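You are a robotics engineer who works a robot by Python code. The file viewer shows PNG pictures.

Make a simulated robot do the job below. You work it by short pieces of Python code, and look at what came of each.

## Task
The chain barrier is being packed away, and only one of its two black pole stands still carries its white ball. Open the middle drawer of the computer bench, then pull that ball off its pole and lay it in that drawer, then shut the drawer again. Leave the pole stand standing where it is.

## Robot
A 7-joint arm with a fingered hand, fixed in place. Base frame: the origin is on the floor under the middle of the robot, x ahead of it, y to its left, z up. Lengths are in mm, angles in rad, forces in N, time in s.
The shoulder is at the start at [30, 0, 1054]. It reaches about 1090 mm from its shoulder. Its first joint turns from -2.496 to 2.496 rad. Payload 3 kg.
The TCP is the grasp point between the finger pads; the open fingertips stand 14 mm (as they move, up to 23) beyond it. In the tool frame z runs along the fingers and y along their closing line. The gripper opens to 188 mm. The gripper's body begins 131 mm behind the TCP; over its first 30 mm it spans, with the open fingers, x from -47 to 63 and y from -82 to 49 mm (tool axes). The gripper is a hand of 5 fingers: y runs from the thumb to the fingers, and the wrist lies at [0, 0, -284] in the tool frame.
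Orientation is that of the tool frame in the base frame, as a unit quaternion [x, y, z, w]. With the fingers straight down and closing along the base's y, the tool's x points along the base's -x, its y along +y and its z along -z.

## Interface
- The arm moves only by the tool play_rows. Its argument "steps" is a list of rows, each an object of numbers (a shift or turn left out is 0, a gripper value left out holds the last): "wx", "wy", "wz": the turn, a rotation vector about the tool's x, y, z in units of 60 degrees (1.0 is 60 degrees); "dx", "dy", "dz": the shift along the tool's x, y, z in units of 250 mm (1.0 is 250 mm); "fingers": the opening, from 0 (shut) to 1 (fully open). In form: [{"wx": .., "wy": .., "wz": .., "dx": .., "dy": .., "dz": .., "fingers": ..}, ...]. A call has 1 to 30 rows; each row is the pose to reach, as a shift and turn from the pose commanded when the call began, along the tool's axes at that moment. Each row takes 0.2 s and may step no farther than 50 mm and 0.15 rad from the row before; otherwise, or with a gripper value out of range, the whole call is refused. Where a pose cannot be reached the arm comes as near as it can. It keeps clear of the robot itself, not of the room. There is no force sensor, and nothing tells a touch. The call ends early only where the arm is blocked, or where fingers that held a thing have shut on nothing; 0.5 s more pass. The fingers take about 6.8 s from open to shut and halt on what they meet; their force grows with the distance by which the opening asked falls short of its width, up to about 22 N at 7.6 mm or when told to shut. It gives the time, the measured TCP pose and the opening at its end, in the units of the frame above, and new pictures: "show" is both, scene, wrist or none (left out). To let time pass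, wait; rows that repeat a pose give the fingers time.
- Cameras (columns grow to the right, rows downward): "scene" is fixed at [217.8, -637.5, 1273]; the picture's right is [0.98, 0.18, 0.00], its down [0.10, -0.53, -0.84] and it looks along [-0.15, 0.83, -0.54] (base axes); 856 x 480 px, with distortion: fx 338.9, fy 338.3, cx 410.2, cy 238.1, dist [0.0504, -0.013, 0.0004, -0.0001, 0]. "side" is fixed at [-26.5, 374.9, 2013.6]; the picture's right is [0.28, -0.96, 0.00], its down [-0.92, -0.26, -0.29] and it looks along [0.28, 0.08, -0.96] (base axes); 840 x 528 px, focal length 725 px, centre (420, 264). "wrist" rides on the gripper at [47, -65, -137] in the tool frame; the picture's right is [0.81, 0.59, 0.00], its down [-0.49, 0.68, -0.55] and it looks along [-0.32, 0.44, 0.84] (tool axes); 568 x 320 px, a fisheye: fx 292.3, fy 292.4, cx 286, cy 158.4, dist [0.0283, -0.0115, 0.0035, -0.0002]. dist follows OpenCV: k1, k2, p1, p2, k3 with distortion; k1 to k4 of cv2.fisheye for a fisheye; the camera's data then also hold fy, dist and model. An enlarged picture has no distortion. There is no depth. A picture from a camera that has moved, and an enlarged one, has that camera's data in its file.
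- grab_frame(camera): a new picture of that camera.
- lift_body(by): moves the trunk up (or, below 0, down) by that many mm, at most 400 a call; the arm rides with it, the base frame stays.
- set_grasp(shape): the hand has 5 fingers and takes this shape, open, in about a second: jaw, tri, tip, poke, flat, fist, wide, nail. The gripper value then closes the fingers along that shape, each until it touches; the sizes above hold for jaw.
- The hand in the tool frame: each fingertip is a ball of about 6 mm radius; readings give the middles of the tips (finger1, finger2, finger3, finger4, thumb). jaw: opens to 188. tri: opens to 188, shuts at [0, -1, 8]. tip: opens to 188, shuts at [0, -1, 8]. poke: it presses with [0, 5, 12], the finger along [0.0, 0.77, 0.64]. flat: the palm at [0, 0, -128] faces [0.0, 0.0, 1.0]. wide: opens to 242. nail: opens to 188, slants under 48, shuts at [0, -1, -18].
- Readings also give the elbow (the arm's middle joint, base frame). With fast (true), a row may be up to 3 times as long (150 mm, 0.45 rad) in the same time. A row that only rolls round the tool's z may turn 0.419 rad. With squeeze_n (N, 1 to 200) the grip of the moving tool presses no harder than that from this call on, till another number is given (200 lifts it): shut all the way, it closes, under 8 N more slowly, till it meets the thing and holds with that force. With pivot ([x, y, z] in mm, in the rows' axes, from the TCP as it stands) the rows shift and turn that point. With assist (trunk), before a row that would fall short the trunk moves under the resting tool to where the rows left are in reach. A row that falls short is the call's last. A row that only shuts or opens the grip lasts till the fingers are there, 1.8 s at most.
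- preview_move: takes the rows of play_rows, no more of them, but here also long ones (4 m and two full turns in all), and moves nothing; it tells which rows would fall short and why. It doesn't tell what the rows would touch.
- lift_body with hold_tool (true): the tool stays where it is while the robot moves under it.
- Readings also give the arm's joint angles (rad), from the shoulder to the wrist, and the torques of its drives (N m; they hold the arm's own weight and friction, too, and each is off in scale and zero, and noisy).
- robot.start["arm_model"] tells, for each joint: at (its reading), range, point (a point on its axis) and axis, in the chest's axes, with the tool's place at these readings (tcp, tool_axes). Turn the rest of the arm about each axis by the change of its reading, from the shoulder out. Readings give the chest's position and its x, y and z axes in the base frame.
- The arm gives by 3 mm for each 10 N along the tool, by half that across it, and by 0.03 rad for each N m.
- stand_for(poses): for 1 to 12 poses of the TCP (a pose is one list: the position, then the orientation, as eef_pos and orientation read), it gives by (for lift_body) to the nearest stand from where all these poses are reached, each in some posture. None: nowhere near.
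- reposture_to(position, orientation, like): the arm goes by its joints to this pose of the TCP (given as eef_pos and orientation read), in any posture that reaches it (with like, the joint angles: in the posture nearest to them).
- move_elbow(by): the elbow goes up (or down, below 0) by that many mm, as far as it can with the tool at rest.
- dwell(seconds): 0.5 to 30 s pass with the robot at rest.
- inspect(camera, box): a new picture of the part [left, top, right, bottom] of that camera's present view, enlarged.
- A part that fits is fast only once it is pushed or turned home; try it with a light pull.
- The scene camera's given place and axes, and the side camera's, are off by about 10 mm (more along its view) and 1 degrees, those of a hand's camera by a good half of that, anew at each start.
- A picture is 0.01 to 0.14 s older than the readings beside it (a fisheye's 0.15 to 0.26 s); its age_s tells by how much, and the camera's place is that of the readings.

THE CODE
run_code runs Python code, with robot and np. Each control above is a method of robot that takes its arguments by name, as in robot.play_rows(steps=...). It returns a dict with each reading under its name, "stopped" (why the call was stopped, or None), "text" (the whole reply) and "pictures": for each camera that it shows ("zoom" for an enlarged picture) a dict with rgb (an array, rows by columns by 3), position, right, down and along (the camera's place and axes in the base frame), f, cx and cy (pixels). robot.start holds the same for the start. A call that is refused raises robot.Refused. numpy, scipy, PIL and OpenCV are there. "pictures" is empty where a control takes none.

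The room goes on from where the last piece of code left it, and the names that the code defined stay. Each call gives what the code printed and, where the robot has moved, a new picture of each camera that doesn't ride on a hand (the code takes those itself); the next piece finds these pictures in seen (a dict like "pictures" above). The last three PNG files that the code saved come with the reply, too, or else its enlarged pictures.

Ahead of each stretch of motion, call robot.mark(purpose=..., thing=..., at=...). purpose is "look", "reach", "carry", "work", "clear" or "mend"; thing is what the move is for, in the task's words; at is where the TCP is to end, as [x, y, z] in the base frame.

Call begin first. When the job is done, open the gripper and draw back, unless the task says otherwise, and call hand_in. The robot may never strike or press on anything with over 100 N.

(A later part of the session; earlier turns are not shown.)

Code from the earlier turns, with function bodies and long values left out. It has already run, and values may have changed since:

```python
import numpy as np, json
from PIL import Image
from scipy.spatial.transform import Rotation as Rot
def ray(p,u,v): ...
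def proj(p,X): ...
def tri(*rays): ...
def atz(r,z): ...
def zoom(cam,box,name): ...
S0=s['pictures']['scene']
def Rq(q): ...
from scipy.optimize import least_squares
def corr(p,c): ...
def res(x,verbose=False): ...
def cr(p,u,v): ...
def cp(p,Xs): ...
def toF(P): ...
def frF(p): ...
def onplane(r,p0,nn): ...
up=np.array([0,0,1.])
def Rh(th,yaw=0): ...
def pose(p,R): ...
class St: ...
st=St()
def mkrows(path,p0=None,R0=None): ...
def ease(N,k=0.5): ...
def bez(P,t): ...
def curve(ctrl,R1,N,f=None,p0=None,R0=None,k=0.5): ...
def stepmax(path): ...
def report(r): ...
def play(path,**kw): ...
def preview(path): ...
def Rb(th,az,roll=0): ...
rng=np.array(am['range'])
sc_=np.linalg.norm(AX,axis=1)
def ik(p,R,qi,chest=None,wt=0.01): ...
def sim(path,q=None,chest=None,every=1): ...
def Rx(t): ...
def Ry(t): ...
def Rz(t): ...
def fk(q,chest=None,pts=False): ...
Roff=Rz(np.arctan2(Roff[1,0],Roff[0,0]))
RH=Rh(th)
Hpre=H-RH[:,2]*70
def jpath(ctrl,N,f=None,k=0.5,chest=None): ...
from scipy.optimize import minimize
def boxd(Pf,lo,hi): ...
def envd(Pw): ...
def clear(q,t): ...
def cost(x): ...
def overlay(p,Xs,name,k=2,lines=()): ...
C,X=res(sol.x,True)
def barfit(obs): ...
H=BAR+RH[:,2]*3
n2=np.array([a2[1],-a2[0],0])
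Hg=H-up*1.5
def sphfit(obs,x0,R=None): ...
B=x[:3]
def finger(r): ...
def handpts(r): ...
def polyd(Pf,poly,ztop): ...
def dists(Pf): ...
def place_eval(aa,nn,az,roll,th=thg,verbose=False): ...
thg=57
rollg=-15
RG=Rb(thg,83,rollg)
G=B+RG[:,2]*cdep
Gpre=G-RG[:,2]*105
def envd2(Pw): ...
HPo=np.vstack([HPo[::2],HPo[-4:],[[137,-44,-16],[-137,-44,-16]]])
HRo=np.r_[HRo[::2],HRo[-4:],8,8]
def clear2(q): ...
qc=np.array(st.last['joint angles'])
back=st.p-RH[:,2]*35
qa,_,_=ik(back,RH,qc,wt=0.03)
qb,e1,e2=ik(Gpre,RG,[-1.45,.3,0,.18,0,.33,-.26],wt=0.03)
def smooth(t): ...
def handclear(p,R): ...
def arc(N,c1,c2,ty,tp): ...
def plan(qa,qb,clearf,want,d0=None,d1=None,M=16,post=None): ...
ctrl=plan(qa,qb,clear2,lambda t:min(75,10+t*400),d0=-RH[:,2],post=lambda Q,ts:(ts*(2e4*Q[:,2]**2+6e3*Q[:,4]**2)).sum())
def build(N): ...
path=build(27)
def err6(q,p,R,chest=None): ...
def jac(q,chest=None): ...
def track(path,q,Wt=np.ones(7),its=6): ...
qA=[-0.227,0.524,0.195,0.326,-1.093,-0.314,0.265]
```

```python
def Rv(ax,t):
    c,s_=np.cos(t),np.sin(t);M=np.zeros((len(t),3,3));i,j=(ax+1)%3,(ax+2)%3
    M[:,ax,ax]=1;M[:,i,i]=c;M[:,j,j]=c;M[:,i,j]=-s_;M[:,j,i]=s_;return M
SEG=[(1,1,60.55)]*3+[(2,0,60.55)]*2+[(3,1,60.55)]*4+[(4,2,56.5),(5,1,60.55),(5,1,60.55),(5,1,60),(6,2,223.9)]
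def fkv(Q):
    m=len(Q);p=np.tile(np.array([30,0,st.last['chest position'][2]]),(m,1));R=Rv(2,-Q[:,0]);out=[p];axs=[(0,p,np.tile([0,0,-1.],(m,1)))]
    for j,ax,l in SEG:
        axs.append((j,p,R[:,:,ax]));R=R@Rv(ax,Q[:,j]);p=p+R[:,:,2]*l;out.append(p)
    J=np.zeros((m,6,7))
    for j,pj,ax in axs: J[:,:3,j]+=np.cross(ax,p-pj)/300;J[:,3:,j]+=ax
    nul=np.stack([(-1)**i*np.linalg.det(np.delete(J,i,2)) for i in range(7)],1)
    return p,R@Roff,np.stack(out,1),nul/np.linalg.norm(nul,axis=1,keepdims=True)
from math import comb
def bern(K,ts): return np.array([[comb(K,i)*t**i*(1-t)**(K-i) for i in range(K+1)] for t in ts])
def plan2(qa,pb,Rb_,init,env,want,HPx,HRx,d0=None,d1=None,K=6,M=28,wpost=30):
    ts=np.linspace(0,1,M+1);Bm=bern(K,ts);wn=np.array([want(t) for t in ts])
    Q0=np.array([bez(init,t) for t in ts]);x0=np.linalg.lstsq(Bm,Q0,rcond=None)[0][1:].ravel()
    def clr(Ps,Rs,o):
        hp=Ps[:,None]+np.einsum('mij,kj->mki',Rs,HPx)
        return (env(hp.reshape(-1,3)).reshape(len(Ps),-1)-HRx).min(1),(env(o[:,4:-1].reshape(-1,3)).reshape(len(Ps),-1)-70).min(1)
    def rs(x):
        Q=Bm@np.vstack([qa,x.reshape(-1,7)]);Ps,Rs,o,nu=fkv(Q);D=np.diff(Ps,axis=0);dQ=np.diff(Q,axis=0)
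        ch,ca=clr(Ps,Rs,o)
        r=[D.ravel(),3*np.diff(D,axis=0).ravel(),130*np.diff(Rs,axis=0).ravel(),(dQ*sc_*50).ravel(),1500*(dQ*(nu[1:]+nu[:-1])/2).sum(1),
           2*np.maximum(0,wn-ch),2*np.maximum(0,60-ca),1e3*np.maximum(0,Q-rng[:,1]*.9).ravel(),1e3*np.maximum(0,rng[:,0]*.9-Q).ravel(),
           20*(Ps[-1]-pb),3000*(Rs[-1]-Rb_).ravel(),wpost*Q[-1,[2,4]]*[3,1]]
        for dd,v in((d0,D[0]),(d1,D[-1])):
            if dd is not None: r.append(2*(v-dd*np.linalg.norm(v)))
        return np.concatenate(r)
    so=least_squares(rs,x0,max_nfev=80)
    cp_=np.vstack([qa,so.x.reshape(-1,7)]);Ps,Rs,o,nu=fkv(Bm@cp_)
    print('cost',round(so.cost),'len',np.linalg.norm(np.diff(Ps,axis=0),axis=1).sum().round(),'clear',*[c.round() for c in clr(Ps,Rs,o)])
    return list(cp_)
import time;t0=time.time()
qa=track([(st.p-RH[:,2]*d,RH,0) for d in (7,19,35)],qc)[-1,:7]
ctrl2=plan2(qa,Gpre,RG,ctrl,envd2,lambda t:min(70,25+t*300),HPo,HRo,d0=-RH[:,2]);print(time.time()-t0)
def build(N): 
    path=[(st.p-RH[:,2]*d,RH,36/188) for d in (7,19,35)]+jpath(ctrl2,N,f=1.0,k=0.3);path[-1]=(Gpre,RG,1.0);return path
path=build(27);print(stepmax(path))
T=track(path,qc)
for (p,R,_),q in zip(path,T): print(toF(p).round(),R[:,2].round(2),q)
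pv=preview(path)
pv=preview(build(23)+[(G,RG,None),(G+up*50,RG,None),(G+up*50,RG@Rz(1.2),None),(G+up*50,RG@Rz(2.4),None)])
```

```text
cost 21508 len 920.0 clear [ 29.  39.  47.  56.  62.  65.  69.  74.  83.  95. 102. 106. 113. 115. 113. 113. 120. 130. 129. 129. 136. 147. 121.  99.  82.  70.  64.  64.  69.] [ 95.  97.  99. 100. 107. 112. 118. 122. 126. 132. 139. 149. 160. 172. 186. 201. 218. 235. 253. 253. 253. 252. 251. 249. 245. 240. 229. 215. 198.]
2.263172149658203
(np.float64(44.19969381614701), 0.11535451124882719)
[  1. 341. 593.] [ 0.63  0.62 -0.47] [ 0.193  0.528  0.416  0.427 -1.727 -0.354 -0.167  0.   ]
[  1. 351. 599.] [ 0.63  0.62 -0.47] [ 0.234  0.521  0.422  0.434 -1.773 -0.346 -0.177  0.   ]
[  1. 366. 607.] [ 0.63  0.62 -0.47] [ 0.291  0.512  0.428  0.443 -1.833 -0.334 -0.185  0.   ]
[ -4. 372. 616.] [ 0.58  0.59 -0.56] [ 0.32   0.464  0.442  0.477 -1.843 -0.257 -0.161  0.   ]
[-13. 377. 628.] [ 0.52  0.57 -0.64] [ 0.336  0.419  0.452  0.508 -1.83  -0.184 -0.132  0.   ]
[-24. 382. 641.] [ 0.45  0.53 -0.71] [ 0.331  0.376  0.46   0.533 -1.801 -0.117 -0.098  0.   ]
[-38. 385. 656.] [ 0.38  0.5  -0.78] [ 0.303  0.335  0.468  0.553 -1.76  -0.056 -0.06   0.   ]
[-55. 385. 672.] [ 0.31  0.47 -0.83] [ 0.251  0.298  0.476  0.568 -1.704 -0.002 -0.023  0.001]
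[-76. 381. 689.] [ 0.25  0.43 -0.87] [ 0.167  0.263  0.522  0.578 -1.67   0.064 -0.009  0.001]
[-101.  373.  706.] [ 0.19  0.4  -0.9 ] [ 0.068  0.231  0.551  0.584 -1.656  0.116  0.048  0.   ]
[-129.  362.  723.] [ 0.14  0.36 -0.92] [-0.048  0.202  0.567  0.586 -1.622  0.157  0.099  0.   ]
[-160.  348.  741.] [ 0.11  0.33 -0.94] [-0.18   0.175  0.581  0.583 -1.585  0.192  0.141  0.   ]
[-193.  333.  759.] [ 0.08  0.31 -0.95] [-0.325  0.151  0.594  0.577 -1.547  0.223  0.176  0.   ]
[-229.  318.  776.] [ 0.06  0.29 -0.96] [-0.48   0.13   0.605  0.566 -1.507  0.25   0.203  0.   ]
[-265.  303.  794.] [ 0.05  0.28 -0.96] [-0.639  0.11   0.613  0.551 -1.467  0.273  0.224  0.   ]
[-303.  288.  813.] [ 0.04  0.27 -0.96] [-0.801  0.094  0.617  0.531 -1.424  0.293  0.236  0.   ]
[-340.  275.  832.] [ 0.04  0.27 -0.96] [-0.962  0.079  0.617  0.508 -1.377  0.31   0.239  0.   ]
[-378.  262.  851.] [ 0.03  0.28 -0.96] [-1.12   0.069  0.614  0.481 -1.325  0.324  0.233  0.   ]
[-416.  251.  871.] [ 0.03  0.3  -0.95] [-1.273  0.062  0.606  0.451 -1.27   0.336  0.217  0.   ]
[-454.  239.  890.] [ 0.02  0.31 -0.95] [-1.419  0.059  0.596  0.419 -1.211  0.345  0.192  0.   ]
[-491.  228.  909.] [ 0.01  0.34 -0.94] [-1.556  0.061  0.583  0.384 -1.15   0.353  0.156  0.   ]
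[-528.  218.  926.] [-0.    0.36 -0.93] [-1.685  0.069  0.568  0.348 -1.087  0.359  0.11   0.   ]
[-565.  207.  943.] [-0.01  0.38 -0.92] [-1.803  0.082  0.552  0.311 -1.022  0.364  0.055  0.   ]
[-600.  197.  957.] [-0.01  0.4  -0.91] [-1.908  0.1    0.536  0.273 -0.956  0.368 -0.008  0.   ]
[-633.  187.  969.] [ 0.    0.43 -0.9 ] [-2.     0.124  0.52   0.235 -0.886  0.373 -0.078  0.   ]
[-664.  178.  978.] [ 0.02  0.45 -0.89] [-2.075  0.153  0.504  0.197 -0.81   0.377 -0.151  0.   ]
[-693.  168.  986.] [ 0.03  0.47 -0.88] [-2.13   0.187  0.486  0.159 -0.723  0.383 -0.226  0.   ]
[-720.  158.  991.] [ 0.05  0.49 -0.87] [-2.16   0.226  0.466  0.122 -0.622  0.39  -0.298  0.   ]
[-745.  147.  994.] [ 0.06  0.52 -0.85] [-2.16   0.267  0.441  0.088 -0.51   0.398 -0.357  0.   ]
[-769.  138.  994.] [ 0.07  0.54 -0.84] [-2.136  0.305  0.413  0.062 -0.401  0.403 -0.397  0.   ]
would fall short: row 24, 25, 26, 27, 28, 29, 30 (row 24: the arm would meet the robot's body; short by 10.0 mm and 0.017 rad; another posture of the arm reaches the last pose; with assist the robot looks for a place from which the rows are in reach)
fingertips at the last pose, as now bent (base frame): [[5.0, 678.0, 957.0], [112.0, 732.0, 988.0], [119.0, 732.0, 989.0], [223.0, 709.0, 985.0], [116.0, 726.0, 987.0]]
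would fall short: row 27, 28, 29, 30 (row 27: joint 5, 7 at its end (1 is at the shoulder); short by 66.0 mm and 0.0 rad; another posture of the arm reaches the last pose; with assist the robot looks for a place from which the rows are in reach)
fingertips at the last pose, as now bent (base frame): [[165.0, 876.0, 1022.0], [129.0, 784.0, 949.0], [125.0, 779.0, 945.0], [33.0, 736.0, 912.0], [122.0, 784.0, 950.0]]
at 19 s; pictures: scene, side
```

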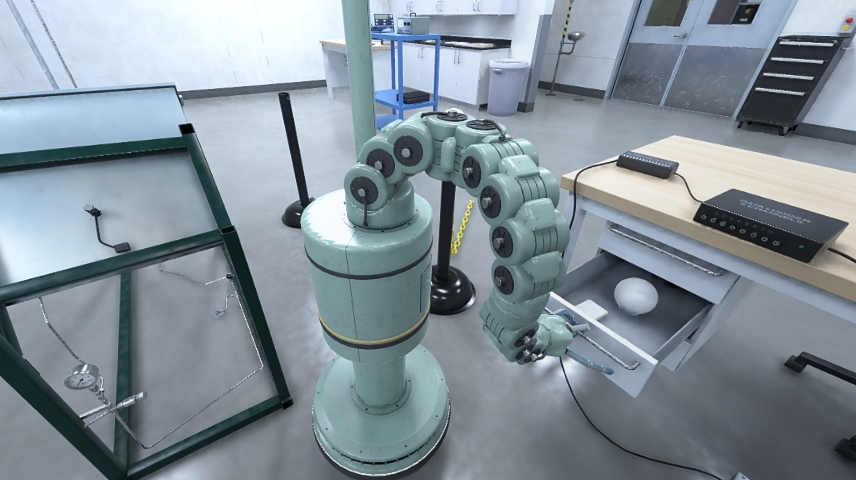

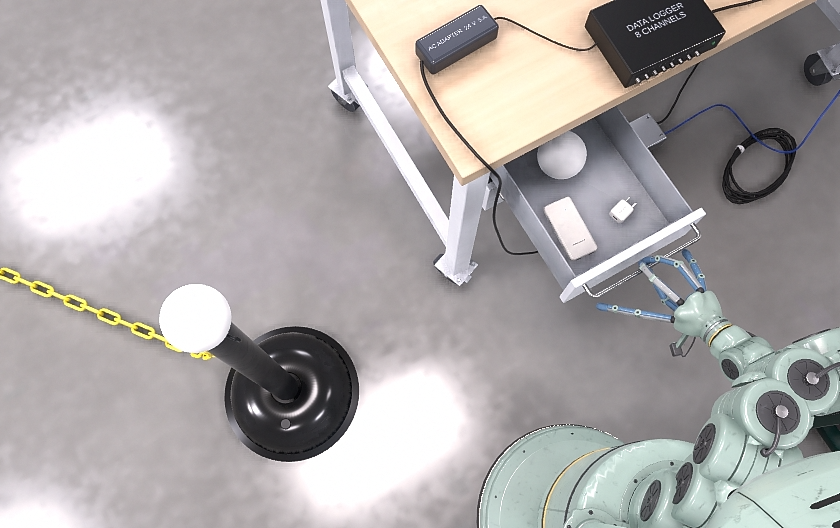

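```python
def fkv(Q):
    m=len(Q);p=np.tile(np.array([30,0,st.last['chest position'][2]]),(m,1));R=Rv(2,-Q[:,0]);out=[p];axs=[(0,p,np.tile([0,0,-1.],(m,1)))]
    for j,ax,l in SEG:
        axs.append((j,p,R[:,:,ax]));R=R@Rv(ax,Q[:,j]);p=p+R[:,:,2]*l;out.append(p)
    J=np.zeros((m,6,7))
    for j,pj,ax in axs: J[:,:3,j]+=np.cross(ax,p-pj)/300;J[:,3:,j]+=ax
    nul=np.stack([(-1)**i*np.linalg.det(np.delete(J,i,2)) for i in range(7)],1)
    return p,R@Roff,np.stack(out,1),nul/np.linalg.norm(nul,axis=1,keepdims=True),np.linalg.svd(J,compute_uv=False)[:,-1]
def plan2(qa,pb,Rb_,init,env,want,HPx,HRx,d0=None,d1=None,K=6,M=28,wpost=30,smin=0.3,wsm=300):
    ts=np.linspace(0,1,M+1);Bm=bern(K,ts);wn=np.array([want(t) for t in ts])
    Q0=np.array([bez(init,t) for t in ts]);x0=np.linalg.lstsq(Bm,Q0,rcond=None)[0][1:].ravel()
    def clr(Ps,Rs,o):
        hp=Ps[:,None]+np.einsum('mij,kj->mki',Rs,HPx)
        return (env(hp.reshape(-1,3)).reshape(len(Ps),-1)-HRx).min(1),(env(o[:,4:-1].reshape(-1,3)).reshape(len(Ps),-1)-70).min(1)
    def rs(x):
        Q=Bm@np.vstack([qa,x.reshape(-1,7)]);Ps,Rs,o,nu,sv=fkv(Q);D=np.diff(Ps,axis=0);dQ=np.diff(Q,axis=0)
        ch,ca=clr(Ps,Rs,o)
        r=[D.ravel(),3*np.diff(D,axis=0).ravel(),130*np.diff(Rs,axis=0).ravel(),(dQ*sc_*50).ravel(),1500*(dQ*(nu[1:]+nu[:-1])/2).sum(1),
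           2*np.maximum(0,wn-ch),2*np.maximum(0,60-ca),1e3*np.maximum(0,Q-rng[:,1]*.9).ravel(),1e3*np.maximum(0,rng[:,0]*.9-Q).ravel(),1e3*np.maximum(0,-1.7-Q[:,0]),
           20*(Ps[-1]-pb),3000*(Rs[-1]-Rb_).ravel(),wpost*Q[-1,[2,4]]*[3,1],wsm*np.maximum(0,smin-sv)]
        for dd,v in((d0,D[0]),(d1,D[-1])):
            if dd is not None: r.append(2*(v-dd*np.linalg.norm(v)))
        return np.concatenate(r)
    so=least_squares(rs,x0,max_nfev=120)
    cp_=np.vstack([qa,so.x.reshape(-1,7)]);Ps,Rs,o,nu,sv=fkv(Bm@cp_);ch,ca=clr(Ps,Rs,o)
    print('cost',round(so.cost),'len',np.linalg.norm(np.diff(Ps,axis=0),axis=1).sum().round(),'clear',ch[::2].round(),ca.min().round(),'sv',sv[::2].round(2),'end',cp_[-1])
    return list(cp_),so.cost
cands=[]
for init in ([qa,np.array([0,.3,.1,.55,-.9,-.4,0]),np.array([-1.,.2,0,.5,0,-.15,0]),qb],[qa,np.array([.1,.4,.1,.5,-.3,-.4,0]),np.array([-.6,.2,0,.5,0,.1,0]),qb],ctrl):
    c_,cost_=plan2(qa,Gpre,RG,init,envd2,lambda t:min(70,25+t*300),HPo,HRo,d0=-RH[:,2]);cands.append((cost_,c_))
ctrl2=min(cands,key=lambda z:z[0])[1]
path=build(27);print(stepmax(path))
T=track(path,qc)
for (p,R,_),q in zip(path,T): print(toF(p).round(),R[:,2].round(2),q)
pv=preview(path)
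pv=preview(build(23)+[(G,RG,None),(G+up*50,RG,None),(G+up*50,RG@Rz(1.2),None),(G+up*50,RG@Rz(2.4),None)])
```

```text
cost 29930 len 1009.0 clear [ 29.  37.  67.  85. 124. 115.  67.  71.  73. 107. 157. 123.  81.  66.  69.] 95.0 sv [0.37 0.29 0.31 0.35 0.36 0.35 0.32 0.28 0.25 0.24 0.26 0.27 0.28 0.33 0.45] end [-1.563  0.279  0.074  0.18  -0.101  0.334 -0.258]
cost 41788 len 1077.0 clear [ 29.  35.  48. 111. 116.  85.  67.  65.  72.  89. 111. 154. 114.  70.  69.] 95.0 sv [0.37 0.33 0.3  0.26 0.2  0.16 0.16 0.21 0.26 0.3  0.33 0.37 0.39 0.4  0.4 ] end [-1.654  0.28   0.134  0.173 -0.178  0.338 -0.262]
cost 42386 len 1029.0 clear [ 29.  47.  51.  92. 110.  81.  71.  66.  74.  98. 124. 156. 101.  67.  69.] 95.0 sv [0.37 0.29 0.25 0.2  0.15 0.15 0.2  0.27 0.31 0.34 0.37 0.41 0.42 0.4  0.37] end [-1.701  0.28   0.165  0.168 -0.216  0.341 -0.265]
(np.float64(49.3180831016659), 0.12340695318998403)
[  1. 341. 593.] [ 0.63  0.62 -0.47] [ 0.193  0.528  0.416  0.427 -1.727 -0.354 -0.167  0.   ]
[  1. 351. 599.] [ 0.63  0.62 -0.47] [ 0.234  0.521  0.422  0.434 -1.773 -0.346 -0.177  0.   ]
[  1. 366. 607.] [ 0.63  0.62 -0.47] [ 0.291  0.512  0.428  0.443 -1.833 -0.334 -0.185  0.   ]
[ -4. 374. 626.] [ 0.57  0.62 -0.53] [ 0.363  0.463  0.416  0.474 -1.894 -0.27  -0.142  0.   ]
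[-10. 376. 653.] [ 0.52  0.64 -0.57] [ 0.426  0.421  0.372  0.496 -1.93  -0.235 -0.076  0.   ]
[-17. 374. 682.] [ 0.48  0.65 -0.59] [ 0.468  0.384  0.309  0.511 -1.948 -0.226  0.01   0.   ]
[-28. 368. 710.] [ 0.43  0.68 -0.59] [ 0.486  0.353  0.241  0.519 -1.955 -0.235  0.109  0.   ]
[-44. 356. 738.] [ 0.38  0.71 -0.59] [ 0.479  0.325  0.177  0.524 -1.955 -0.255  0.21   0.   ]
[-66. 340. 765.] [ 0.32  0.74 -0.59] [ 0.45   0.3    0.125  0.527 -1.95  -0.278  0.302  0.   ]
[-93. 320. 792.] [ 0.27  0.78 -0.57] [ 0.4    0.278  0.091  0.53  -1.938 -0.3    0.373  0.   ]
[-121.  297.  818.] [ 0.23  0.81 -0.55] [ 0.333  0.259  0.077  0.533 -1.92  -0.315  0.412  0.   ]
[-152.  271.  844.] [ 0.2   0.84 -0.51] [ 0.253  0.243  0.084  0.539 -1.894 -0.323  0.414  0.   ]
[-183.  244.  869.] [ 0.18  0.86 -0.47] [ 0.161  0.229  0.111  0.546 -1.861 -0.321  0.377  0.   ]
[-216.  217.  893.] [ 0.18  0.89 -0.42] [ 0.06   0.22   0.155  0.554 -1.822 -0.312  0.301  0.   ]
[-252.  191.  915.] [ 0.17  0.92 -0.36] [-0.048  0.213  0.212  0.563 -1.777 -0.296  0.191  0.   ]
[-290.  169.  933.] [ 0.17  0.94 -0.31] [-0.161  0.21   0.278  0.57  -1.725 -0.276  0.054  0.   ]
[-329.  150.  947.] [ 0.16  0.95 -0.27] [-0.281  0.209  0.349  0.577 -1.664 -0.253 -0.103  0.   ]
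[-370.  134.  956.] [ 0.15  0.96 -0.24] [-0.406  0.208  0.42   0.581 -1.586 -0.228 -0.276  0.   ]
[-411.  123.  962.] [ 0.14  0.97 -0.22] [-0.536  0.207  0.487  0.583 -1.48  -0.205 -0.465  0.   ]
[-452.  115.  964.] [ 0.13  0.97 -0.22] [-0.667  0.203  0.532  0.582 -1.323 -0.189 -0.663  0.   ]
[-493.  110.  964.] [ 0.13  0.96 -0.24] [-0.791  0.197  0.527  0.58  -1.12  -0.193 -0.819  0.   ]
[-533.  108.  964.] [ 0.12  0.96 -0.27] [-0.909  0.187  0.482  0.576 -0.912 -0.204 -0.889  0.   ]
[-570.  110.  965.] [ 0.11  0.94 -0.32] [-1.03   0.175  0.432  0.566 -0.713 -0.203 -0.906  0.   ]
[-605.  114.  967.] [ 0.1   0.92 -0.37] [-1.152  0.162  0.383  0.55  -0.519 -0.184 -0.888  0.   ]
[-637.  119.  971.] [ 0.1   0.89 -0.44] [-1.267  0.153  0.329  0.525 -0.329 -0.145 -0.843  0.   ]
[-666.  125.  975.] [ 0.08  0.85 -0.52] [-1.362  0.151  0.263  0.488 -0.148 -0.086 -0.772  0.   ]
[-694.  130.  980.] [ 0.06  0.8  -0.6 ] [-1.416  0.161  0.179  0.439  0.013 -0.004 -0.675  0.   ]
[-721.  134.  986.] [ 0.05  0.72 -0.69] [-1.411  0.185  0.076  0.375  0.135  0.096 -0.553  0.   ]
[-745.  135.  993.] [ 0.04  0.64 -0.77] [-1.351  0.223 -0.03   0.289  0.187  0.211 -0.403  0.   ]
[-769.  138.  994.] [ 0.07  0.54 -0.84] [-1.282  0.278 -0.116  0.178  0.15   0.336 -0.251  0.   ]
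would fall short: row 28 (row 28: the arm would meet the robot's body; short by 8.0 mm and 0.035 rad; another posture of the arm reaches the last pose; with assist the robot looks for a place from which the rows are in reach)
fingertips at the last pose, as now bent (base frame): [[5.0, 678.0, 957.0], [112.0, 732.0, 988.0], [119.0, 732.0, 989.0], [223.0, 709.0, 985.0], [116.0, 726.0, 987.0]]
would fall short: row 25 (row 25: the arm would meet the robot's body; short by 29.0 mm and 0.14 rad; another posture of the arm reaches the last pose; with assist the robot looks for a place from which the rows are in reach)
fingertips at the last pose, as now bent (base frame): [[165.0, 876.0, 1022.0], [129.0, 784.0, 949.0], [125.0, 779.0, 945.0], [33.0, 736.0, 912.0], [122.0, 784.0, 950.0]]
at 19 s; pictures: scene, side
```

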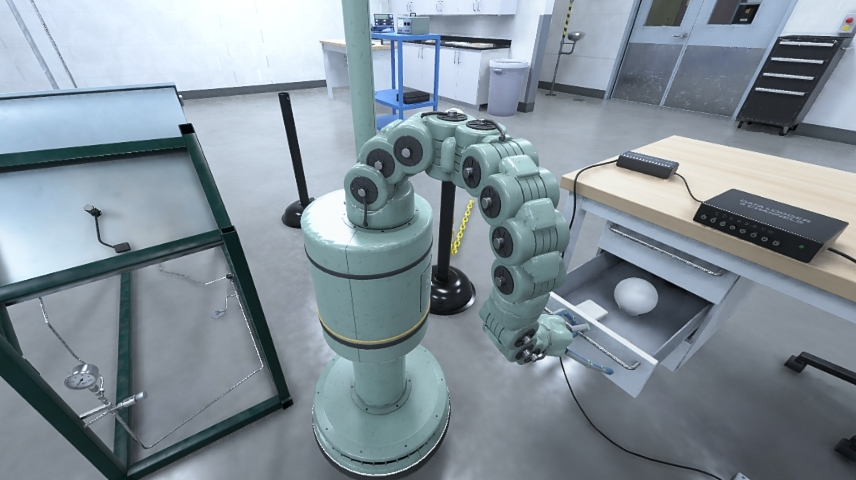

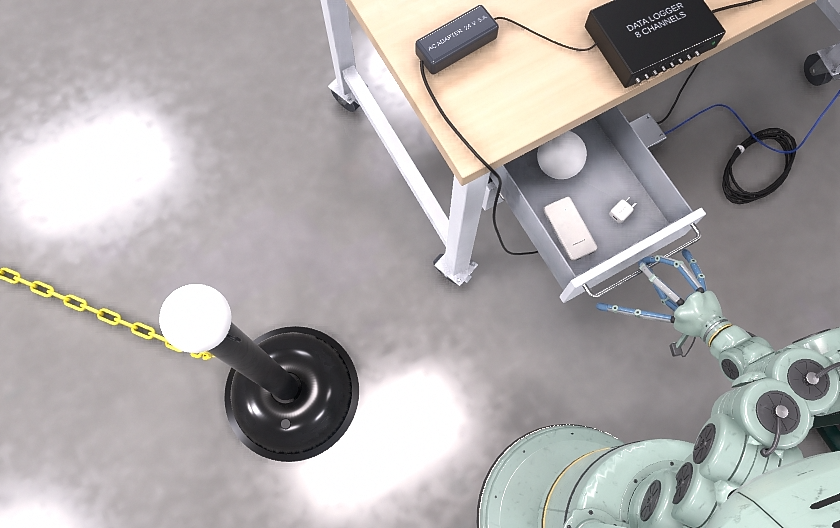

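```python
Z35=zoom('scene',[250,0,520,270],'z35.png');Z35['cam']='scene'
Z36=zoom('side',[480,380,840,528],'z36.png');Z36['cam']='side'
for u in ((343,20),(369,20),(352,130),(374,110)):
    o,d=cr(S0,*u);print(u,[ (o+d*(yy-o[1])/d[1]).round() for yy in (100,200,300)])
```

```text
(343, 20) [array([ -52.,  100., 1260.]), array([ -89.,  200., 1259.]), array([-125.,  300., 1257.])]
(369, 20) [array([  -1.,  100., 1260.]), array([ -31.,  200., 1259.]), array([ -60.,  300., 1258.])]
(352, 130) [array([ -56.,  100., 1056.]), array([ -93.,  200., 1027.]), array([-130.,  300.,  998.])]
(374, 110) [array([  -2.,  100., 1101.]), array([ -32.,  200., 1078.]), array([ -62.,  300., 1055.])]
at 19 s; pictures: z35.png, z36.png
```

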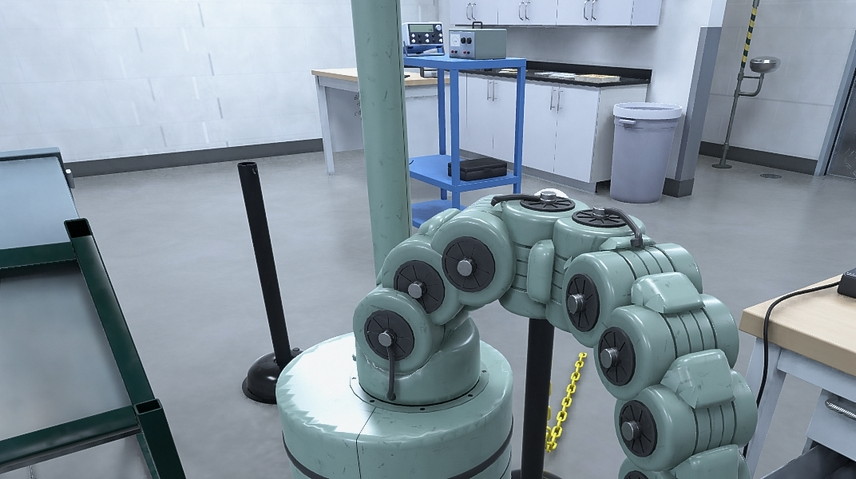

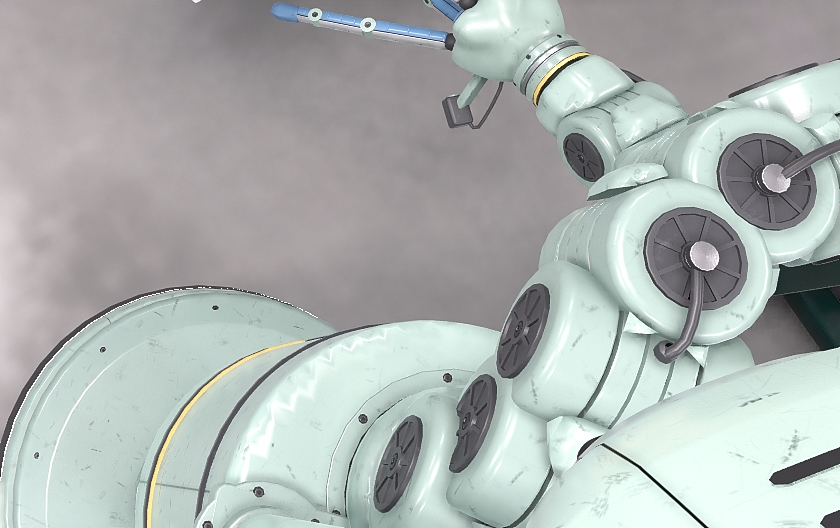

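```python
def plan2(qa,pb,Rb_,init,env,want,HPx,HRx,d0=None,d1=None,K=6,M=28,smin=0.3,wsm=300,extra=None,wrot=130):
    ts=np.linspace(0,1,M+1);Bm=bern(K,ts);wn=np.array([want(t) for t in ts])
    Q0=np.array([bez(init,t) for t in ts]);x0=np.linalg.lstsq(Bm,Q0,rcond=None)[0][1:].ravel()
    def clr(Ps,Rs,o):
        hp=Ps[:,None]+np.einsum('mij,kj->mki',Rs,HPx)
        return (env(hp.reshape(-1,3)).reshape(len(Ps),-1)-HRx).min(1),(env(o[:,4:-1].reshape(-1,3)).reshape(len(Ps),-1)-70).min(1)
    def rs(x):
        Q=Bm@np.vstack([qa,x.reshape(-1,7)]);Ps,Rs,o,nu,sv=fkv(Q);D=np.diff(Ps,axis=0);dQ=np.diff(Q,axis=0)
        ch,ca=clr(Ps,Rs,o)
        r=[D.ravel(),3*np.diff(D,axis=0).ravel(),wrot*np.diff(Rs,axis=0).ravel(),(dQ*sc_*50).ravel(),1500*(dQ*(nu[1:]+nu[:-1])/2).sum(1),
           2*np.maximum(0,wn-ch),2*np.maximum(0,60-ca),1e3*np.maximum(0,Q-rng[:,1]*.9).ravel(),1e3*np.maximum(0,rng[:,0]*.9-Q).ravel(),1e3*np.maximum(0,min(-1.2,qa[0])-Q[:,0]),
           20*(Ps[-1]-pb),3000*(Rs[-1]-Rb_).ravel(),wsm*np.maximum(0,smin-sv)]
        if extra: r.append(extra(Q,ts,Ps,Rs))
        for dd,v in((d0,D[0]),(d1,D[-1])):
            if dd is not None: r.append(2*(v-dd*np.linalg.norm(v)))
        return np.concatenate(r)
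    so=least_squares(rs,x0,max_nfev=120)
    cp_=np.vstack([qa,so.x.reshape(-1,7)]);Ps,Rs,o,nu,sv=fkv(Bm@cp_);ch,ca=clr(Ps,Rs,o)
    print('cost',round(so.cost),'len',np.linalg.norm(np.diff(Ps,axis=0),axis=1).sum().round(),'clear',ch[::2].round(),ca.min().round(),'sv',sv[::2].round(2),'end',cp_[-1])
    return list(cp_),so.cost
ctrl2,_=plan2(qa,Gpre,RG,ctrl2,envd2,lambda t:min(70,25+t*300),HPo,HRo,d0=-RH[:,2],wrot=190,smin=0.28)
path=build(27);print(stepmax(path))
T=track(path+[(G,RG,1),(G+up*50,RG,1)],qc)
for (p,R,_),q in zip(path,T): print(toF(p).round(),R[:,2].round(2),q)
print(T[-2:])
pv=preview(path)
pv=preview(build(23)+[(G,RG,None),(G+up*50,RG,None),(G+up*50,RG@Rz(1.2),None),(G+up*50,RG@Rz(2.4),None)])
```

```text
cost 37923 len 1039.0 clear [ 29.  36.  66.  89. 129. 108.  67.  72.  65.  95. 125. 136.  93.  62.  69.] 95.0 sv [0.37 0.29 0.28 0.29 0.29 0.28 0.25 0.23 0.23 0.27 0.3  0.31 0.31 0.34 0.37] end [-1.197  0.28  -0.17   0.167  0.215  0.342 -0.245]
(np.float64(50.30927840868929), 0.1180523513867852)
[  1. 341. 593.] [ 0.63  0.62 -0.47] [ 0.193  0.528  0.416  0.427 -1.727 -0.354 -0.167  0.   ]
[  1. 351. 599.] [ 0.63  0.62 -0.47] [ 0.234  0.521  0.422  0.434 -1.773 -0.346 -0.177  0.   ]
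[  1. 366. 607.] [ 0.63  0.62 -0.47] [ 0.291  0.512  0.428  0.443 -1.833 -0.334 -0.185  0.   ]
[ -4. 374. 629.] [ 0.57  0.63 -0.53] [ 0.374  0.462  0.405  0.471 -1.911 -0.273 -0.138  0.   ]
[ -9. 375. 657.] [ 0.51  0.64 -0.57] [ 0.43   0.416  0.355  0.494 -1.941 -0.236 -0.054  0.   ]
[-17. 369. 686.] [ 0.46  0.65 -0.61] [ 0.451  0.374  0.294  0.511 -1.938 -0.22   0.056  0.   ]
[-29. 358. 714.] [ 0.41  0.66 -0.63] [ 0.441  0.336  0.233  0.524 -1.92  -0.219  0.182  0.   ]
[-45. 342. 742.] [ 0.37  0.67 -0.64] [ 0.408  0.303  0.181  0.533 -1.897 -0.226  0.304  0.   ]
[-67. 322. 768.] [ 0.33  0.69 -0.64] [ 0.359  0.274  0.144  0.541 -1.874 -0.236  0.407  0.   ]
[-92. 301. 794.] [ 0.31  0.71 -0.63] [ 0.299  0.25   0.123  0.548 -1.853 -0.246  0.477  0.   ]
[-120.  279.  819.] [ 0.28  0.74 -0.61] [ 0.233  0.229  0.122  0.555 -1.833 -0.253  0.502  0.   ]
[-151.  255.  844.] [ 0.27  0.77 -0.57] [ 0.162  0.214  0.139  0.563 -1.814 -0.256  0.481  0.   ]
[-183.  231.  870.] [ 0.26  0.81 -0.52] [ 0.083  0.203  0.175  0.57  -1.791 -0.253  0.413  0.   ]
[-218.  206.  895.] [ 0.25  0.85 -0.46] [-0.006  0.196  0.227  0.577 -1.761 -0.244  0.306  0.   ]
[-254.  181.  918.] [ 0.24  0.89 -0.39] [-0.109  0.192  0.295  0.582 -1.72  -0.23   0.167  0.   ]
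[-292.  156.  939.] [ 0.24  0.91 -0.33] [-0.228  0.191  0.375  0.585 -1.659 -0.208  0.     0.   ]
[-331.  133.  954.] [ 0.23  0.93 -0.29] [-0.365  0.191  0.467  0.585 -1.565 -0.178 -0.202  0.   ]
[-369.  112.  961.] [ 0.24  0.93 -0.27] [-0.517  0.189  0.552  0.582 -1.387 -0.151 -0.467  0.   ]
[-407.   95.  960.] [ 0.25  0.93 -0.28] [-0.66   0.187  0.553  0.578 -1.103 -0.161 -0.71   0.   ]
[-443.   82.  956.] [ 0.26  0.91 -0.31] [-0.78   0.184  0.459  0.574 -0.836 -0.201 -0.774  0.   ]
[-476.   74.  953.] [ 0.29  0.89 -0.35] [-0.901  0.178  0.372  0.567 -0.591 -0.221 -0.796  0.   ]
[-504.   68.  956.] [ 0.32  0.87 -0.39] [-1.015  0.169  0.293  0.555 -0.357 -0.221 -0.801  0.   ]
[-530.   66.  965.] [ 0.34  0.84 -0.42] [-1.113  0.16   0.215  0.539 -0.138 -0.202 -0.79   0.   ]
[-556.   67.  979.] [ 0.36  0.81 -0.46] [-1.189  0.153  0.135  0.518  0.065 -0.164 -0.765  0.   ]
[-584.   73.  991.] [ 0.35  0.79 -0.51] [-1.232  0.15   0.045  0.489  0.25  -0.106 -0.724  0.   ]
[-616.   83.  999.] [ 0.32  0.75 -0.57] [-1.227  0.153 -0.061  0.45   0.411 -0.027 -0.662  0.   ]
[-652.   97. 1000.] [ 0.27  0.71 -0.65] [-1.165  0.162 -0.178  0.396  0.525  0.07  -0.566  0.   ]
[-690.  114.  999.] [ 0.21  0.65 -0.73] [-1.061  0.18  -0.276  0.323  0.559  0.174 -0.44   0.   ]
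[-729.  128.  996.] [ 0.14  0.59 -0.79] [-0.96   0.218 -0.331  0.227  0.508  0.275 -0.302  0.   ]
[-769.  138.  994.] [ 0.07  0.54 -0.84] [-0.907  0.288 -0.344  0.111  0.384  0.375 -0.18   0.   ]
[[-0.97   0.44  -0.317 -0.002  0.051  0.405 -0.081  0.   ]
 [-1.069  0.454 -0.25  -0.065  0.024  0.481 -0.118  0.   ]]
every row is in reach
fingertips at the last pose, as now bent (base frame): [[5.0, 678.0, 957.0], [112.0, 732.0, 988.0], [119.0, 732.0, 989.0], [223.0, 709.0, 985.0], [116.0, 726.0, 987.0]]
every row is in reach
fingertips at the last pose, as now bent (base frame): [[165.0, 876.0, 1022.0], [129.0, 784.0, 949.0], [125.0, 779.0, 945.0], [33.0, 736.0, 912.0], [122.0, 784.0, 950.0]]
at 19 s; pictures: scene, side
```

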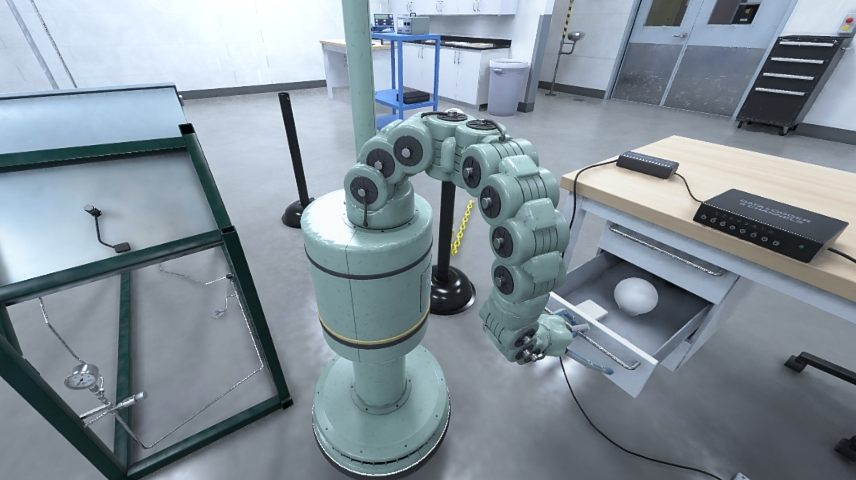

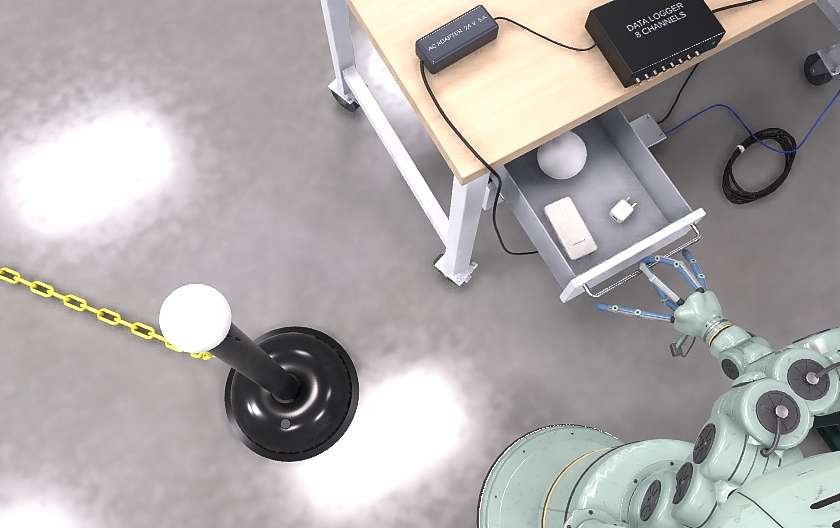

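```python
robot.mark(purpose='clear',thing='handle of the middle drawer',at=[float(v) for v in back])
r=play([(st.p,RH,36/188)]+[(st.p-RH[:,2]*d,RH,36/188) for d in (8,21,35)])
assert r['stopped'] is None and r['width']>30
path=jpath(ctrl2,30,f=1.0,k=0.4);path[-1]=(Gpre,RG,1.0);print(stepmax(path))
pv=preview(path)
assert pv['text'].startswith('every row')
robot.mark(purpose='reach',thing='white ball on the pole',at=[float(v) for v in G])
r=play(path)
if r['stopped'] is None:
    r=robot.set_grasp(shape='jaw');report(r)
W5=robot.grab_frame(camera='wrist')['pictures']['wrist'];W5['cam']='wrist'
def outline(p,c,R=53.4,N=24):
    o=corr(p,C[p['cam']])['position'];d=c-o;D=np.linalg.norm(d);d/=D
    u=np.cross(d,[1,0,0.]);u/=np.linalg.norm(u);v=np.cross(d,u)
    cc=c-d*R*R/D;rr=R*np.sqrt(1-(R/D)**2)
    return [cc+rr*(u*np.cos(t)+v*np.sin(t)) for t in np.linspace(0,2*np.pi,N,endpoint=False)]
overlay(W5,outline(W5,B),'w5.png')
```

```text
time_s: 20.8
eef_pos: [498.2, 16.5, 606.9]
orientation: [0.328, 0.792, 0.475, 0.197]
width: 34.5
shape: tri
fingertips: [[137.9, -44.0, -16.5], [14.1, 19.3, 7.9], [-13.7, 19.2, 8.2], [-137.9, -45.0, -18.8], [0.2, -23.9, 8.1]]
joint angles: [0.291, 0.51, 0.422, 0.445, -1.82, -0.332, -0.192]
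joint torques: [1.03, -10.58, -0.67, 0.81, -0.68, -0.79, -0.02]
elbow: [287.3, -231.1, 957.9]
joints allow a turn about the tool's z of: [3.142, -2.967]
trunk travel left (down, up): [-17.0, 473.0]
chest position: [0.9, 0.9, 993.1]
chest axes: [[1.0, 0.0, -0.0001], [0.0, 1.0, -0.0001], [0.0001, 0.0001, 1.0]]
stopped: None F: [  1.744 364.983 606.9  ] err [0.796 0.007 0.377] [ 0.001  0.002 -0.002]
(np.float64(47.243706550514766), 0.10520889836842648)
every row is in reach
fingertips at the last pose, as now bent (base frame): [[-13.0, 664.0, 965.0], [99.0, 742.0, 994.0], [127.0, 745.0, 998.0], [258.0, 689.0, 1005.0], [120.0, 708.0, 974.0]]
time_s: 28.2
eef_pos: [116.0, 721.7, 992.2]
orientation: [-0.068, 0.958, 0.275, 0.054]
width: 187.1
shape: tri
fingertips: [[137.9, -44.0, -16.5], [59.5, 81.2, 7.7], [-59.1, 80.5, 8.4], [-137.9, -45.0, -18.8], [0.3, -100.7, 7.5]]
joint angles: [-1.356, 0.279, -0.065, 0.183, 0.084, 0.333, -0.258]
joint torques: [0.2, -14.3, 0.03, -5.91, -0.29, 0.08, -0.1]
elbow: [70.5, 349.5, 1289.5]
joints allow a turn about the tool's z of: [1.047, -2.618]
trunk travel left (down, up): [-17.0, 473.0]
chest position: [0.3, -0.3, 993.4]
chest axes: [[1.0, 0.0, 0.0], [0.0, 1.0, 0.0001], [0.0, -0.0001, 1.0]]
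stopped: None F: [-767.82   138.809  992.2  ] err [-0.321 -1.389 -2.028] [ 0.008  0.002 -0.002]
time_s: 29.1
eef_pos: [115.9, 721.7, 992.3]
orientation: [-0.068, 0.957, 0.277, 0.053]
width: 187.9
shape: jaw
fingertips: [[98.3, -32.1, 7.0], [59.5, 81.2, 7.7], [-59.1, 80.5, 8.4], [-95.9, -31.5, 6.5], [0.3, -100.7, 7.5]]
joint angles: [-1.358, 0.278, -0.063, 0.185, 0.087, 0.33, -0.262]
joint torques: [0.93, -15.55, 0.01, -4.85, -0.3, -0.41, -0.05]
elbow: [73.6, 347.6, 1287.6]
trunk travel left (down, up): [-17.0, 473.0]
chest position: [0.3, -0.2, 993.4]
chest axes: [[1.0, 0.0, 0.0], [0.0, 1.0, 0.0], [0.0, 0.0, 1.0]]
stopped: None F: [-767.891  138.88   992.3  ] err [-0.421 -1.389 -1.928] [ 0.003  0.003 -0.002]
at 29 s; pictures: scene, side, w5.png
```

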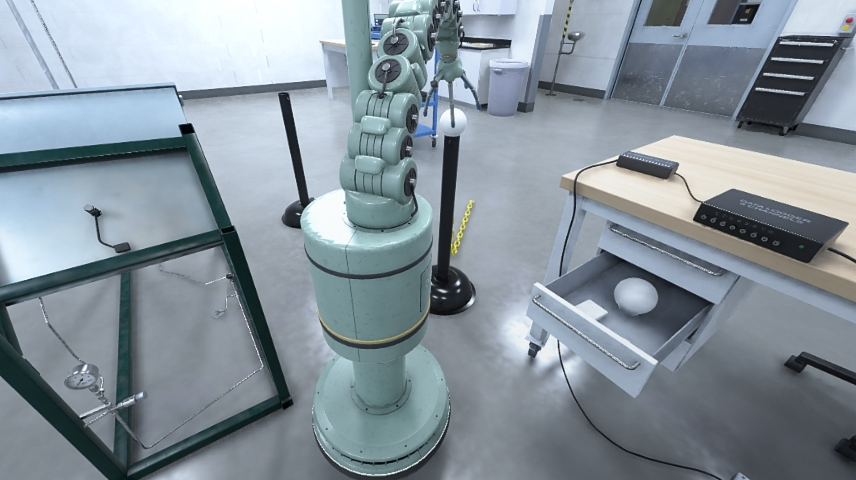

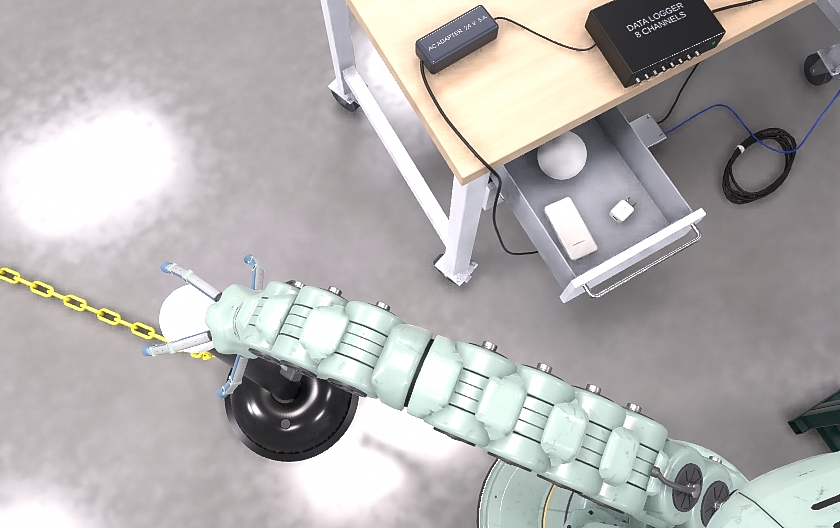

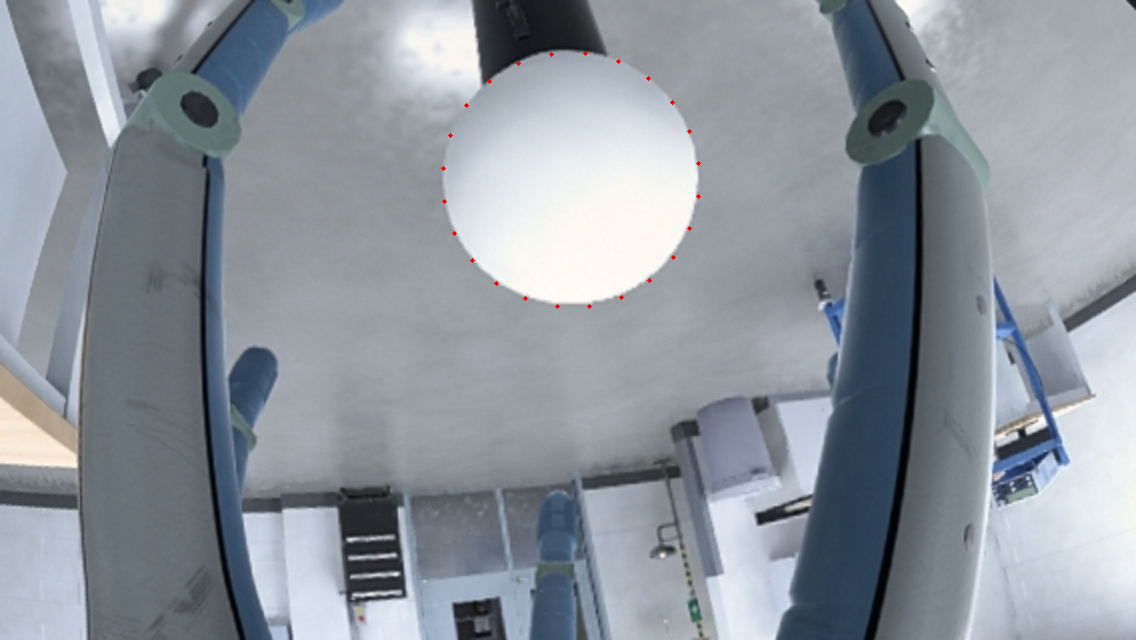

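```python
Gc=G+np.array([0.3,0.3,1.7])
robot.mark(purpose='reach',thing='white ball on the pole',at=[float(v) for v in Gc])
path=curve([Gc],RG,10,f=134/188,k=0.8)+[(Gc,RG,0.0)]
pv=preview(path+[(Gc+up*50,RG,None)])
assert pv['text'].startswith('every row')
r=play(path,show='wrist')
W6=r['pictures']['wrist'];W6['cam']='wrist'
overlay(W6,outline(W6,B),'w6.png')
Z37=zoom('scene',[415,85,495,155],'z37.png');Z37['cam']='scene'
Z38=zoom('side',[130,260,380,470],'z38.png');Z38['cam']='side'
print(np.hypot(*np.array(r['fingertips'])[:,:2].T))
```

```text
every row is in reach
fingertips at the last pose, as now bent (base frame): [[31.0, 748.0, 920.0], [52.0, 847.0, 984.0], [169.0, 858.0, 1001.0], [223.0, 768.0, 948.0], [139.0, 701.0, 897.0]]
time_s: 33.7
eef_pos: [122.3, 781.7, 906.2]
orientation: [-0.068, 0.957, 0.277, 0.054]
width: 96.3
shape: jaw
fingertips: [[52.7, -16.1, 6.8], [30.8, 43.2, 7.1], [-30.6, 42.4, 7.2], [-51.5, -17.0, 7.7], [0.2, -56.0, 6.6]]
joint angles: [-1.328, 0.393, -0.084, 0.093, 0.042, 0.34, -0.222]
joint torques: [0.5, -18.63, 0.03, -3.04, -0.42, 1.36, 0.08]
elbow: [82.9, 406.8, 1195.3]
joints allow a turn about the tool's z of: [0.175, -2.793]
trunk travel left (down, up): [-17.0, 473.0]
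chest position: [0.3, 0.0, 993.4]
chest axes: [[1.0, 0.0, 0.0], [0.0, 1.0, -0.0002], [0.0, 0.0002, 1.0]]
stopped: None F: [-805.927   92.038  906.2  ] err [-1.29   1.55  -1.667] [ 0.004  0.001 -0.002]
[55.104 53.055 52.289 54.233 56.   ]
at 34 s; pictures: scene, side, w6.png, z37.png, z38.png
```

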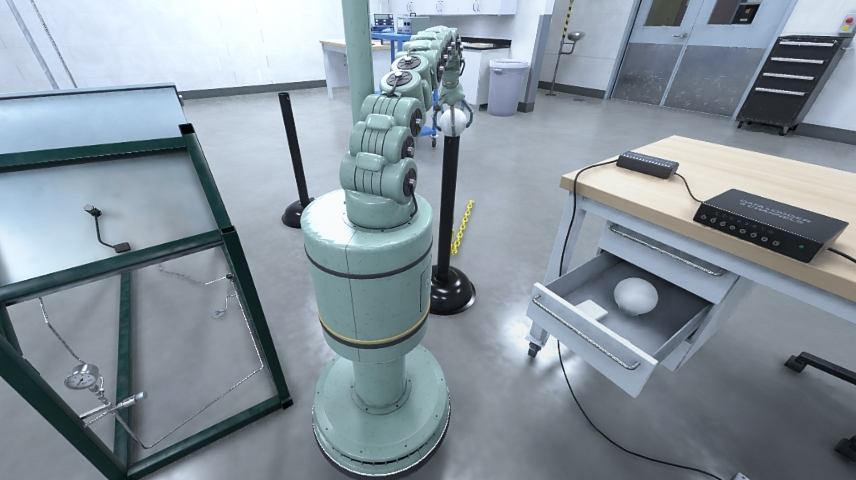

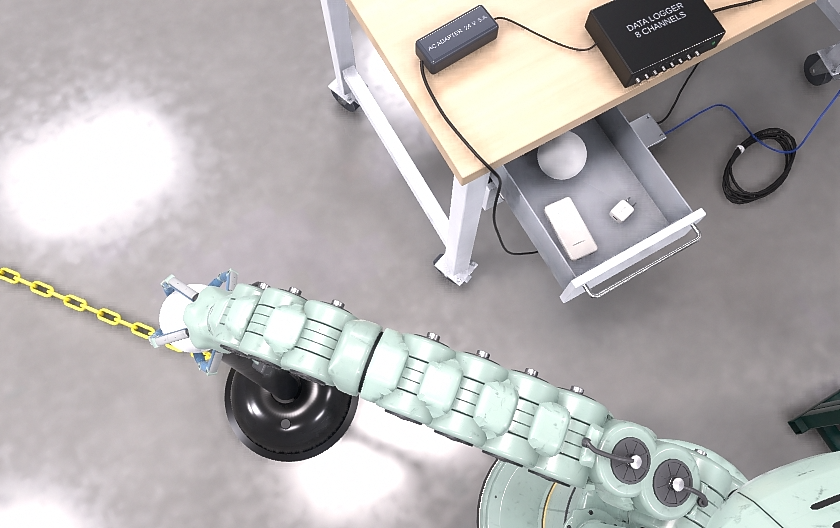

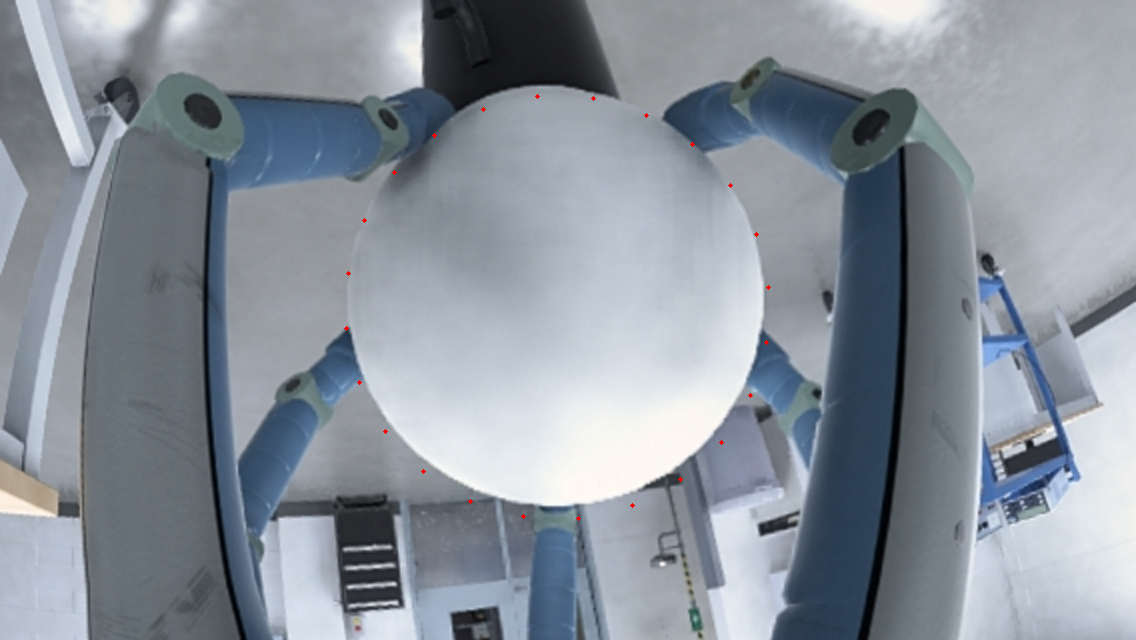

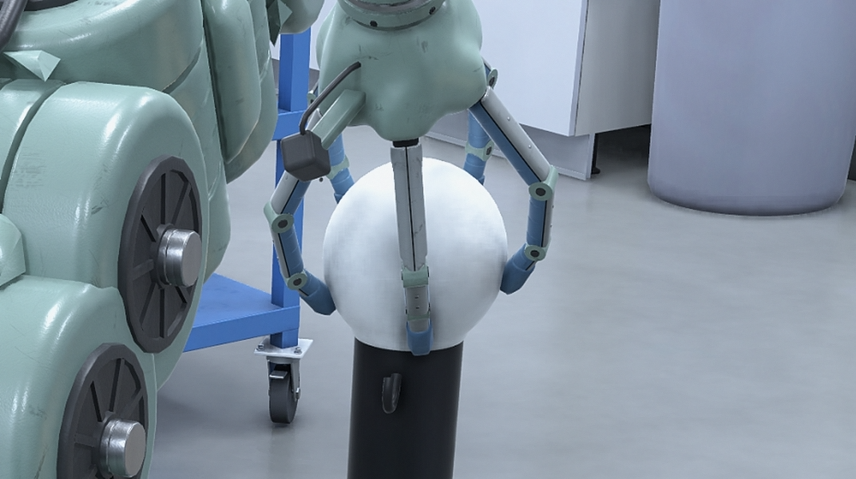

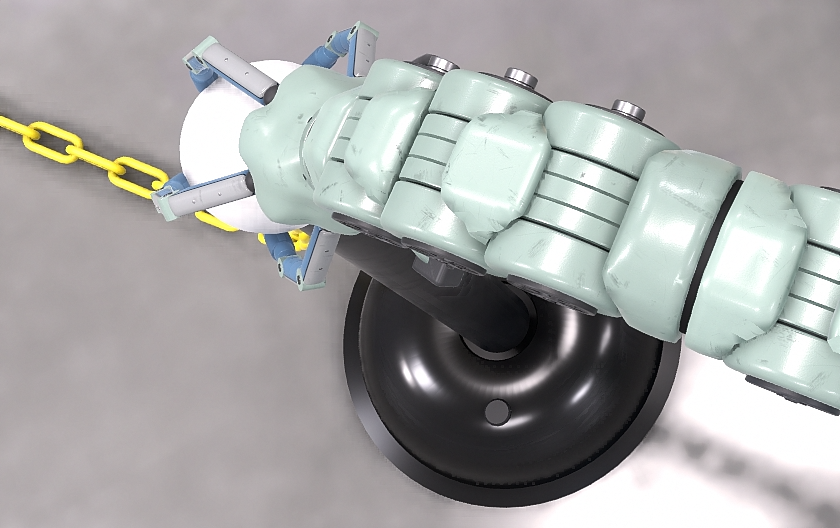

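```python
Zb0=zoom('scene',[410,255,490,325],'zb0.png')
robot.mark(purpose='work',thing='white ball off its pole',at=[float(v) for v in Gc+up*26])
r=play(curve([Gc+up*26],RG,9,k=0.5),show='wrist')
W7=r['pictures']['wrist'];W7['cam']='wrist'
Zb1=zoom('scene',[410,255,490,325],'zb1.png')
Image.fromarray(np.hstack([Zb0['rgb'][:,150:700],Zb1['rgb'][:,150:700]])).save('zb.png')
overlay(W7,outline(W7,B+up*26),'w7.png')
Z39=zoom('scene',[415,85,495,155],'z39.png');Z39['cam']='scene'
```

```text
time_s: 36.0
eef_pos: [123.6, 781.5, 934.1]
orientation: [-0.068, 0.957, 0.278, 0.053]
width: 96.4
shape: jaw
fingertips: [[52.7, -16.1, 6.8], [30.8, 43.2, 7.1], [-30.6, 42.4, 7.2], [-51.5, -17.0, 7.7], [0.2, -56.0, 6.6]]
joint angles: [-1.323, 0.393, -0.086, 0.068, 0.044, 0.374, -0.22]
joint torques: [0.37, -18.78, 0.24, -5.02, -0.52, -0.98, 0.07]
elbow: [86.5, 405.3, 1207.7]
joints allow a turn about the tool's z of: [0.175, -2.793]
trunk travel left (down, up): [-17.0, 473.0]
chest position: [0.3, -0.2, 993.4]
chest axes: [[1.0, 0.0, 0.0], [0.0, 1.0, 0.0], [0.0, 0.0, 1.0]]
stopped: None F: [-804.869   91.257  934.1  ] err [0.01  1.35  0.233] [ 0.002  0.003 -0.001]
at 36 s; pictures: scene, side, zb.png, w7.png, z39.png
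```

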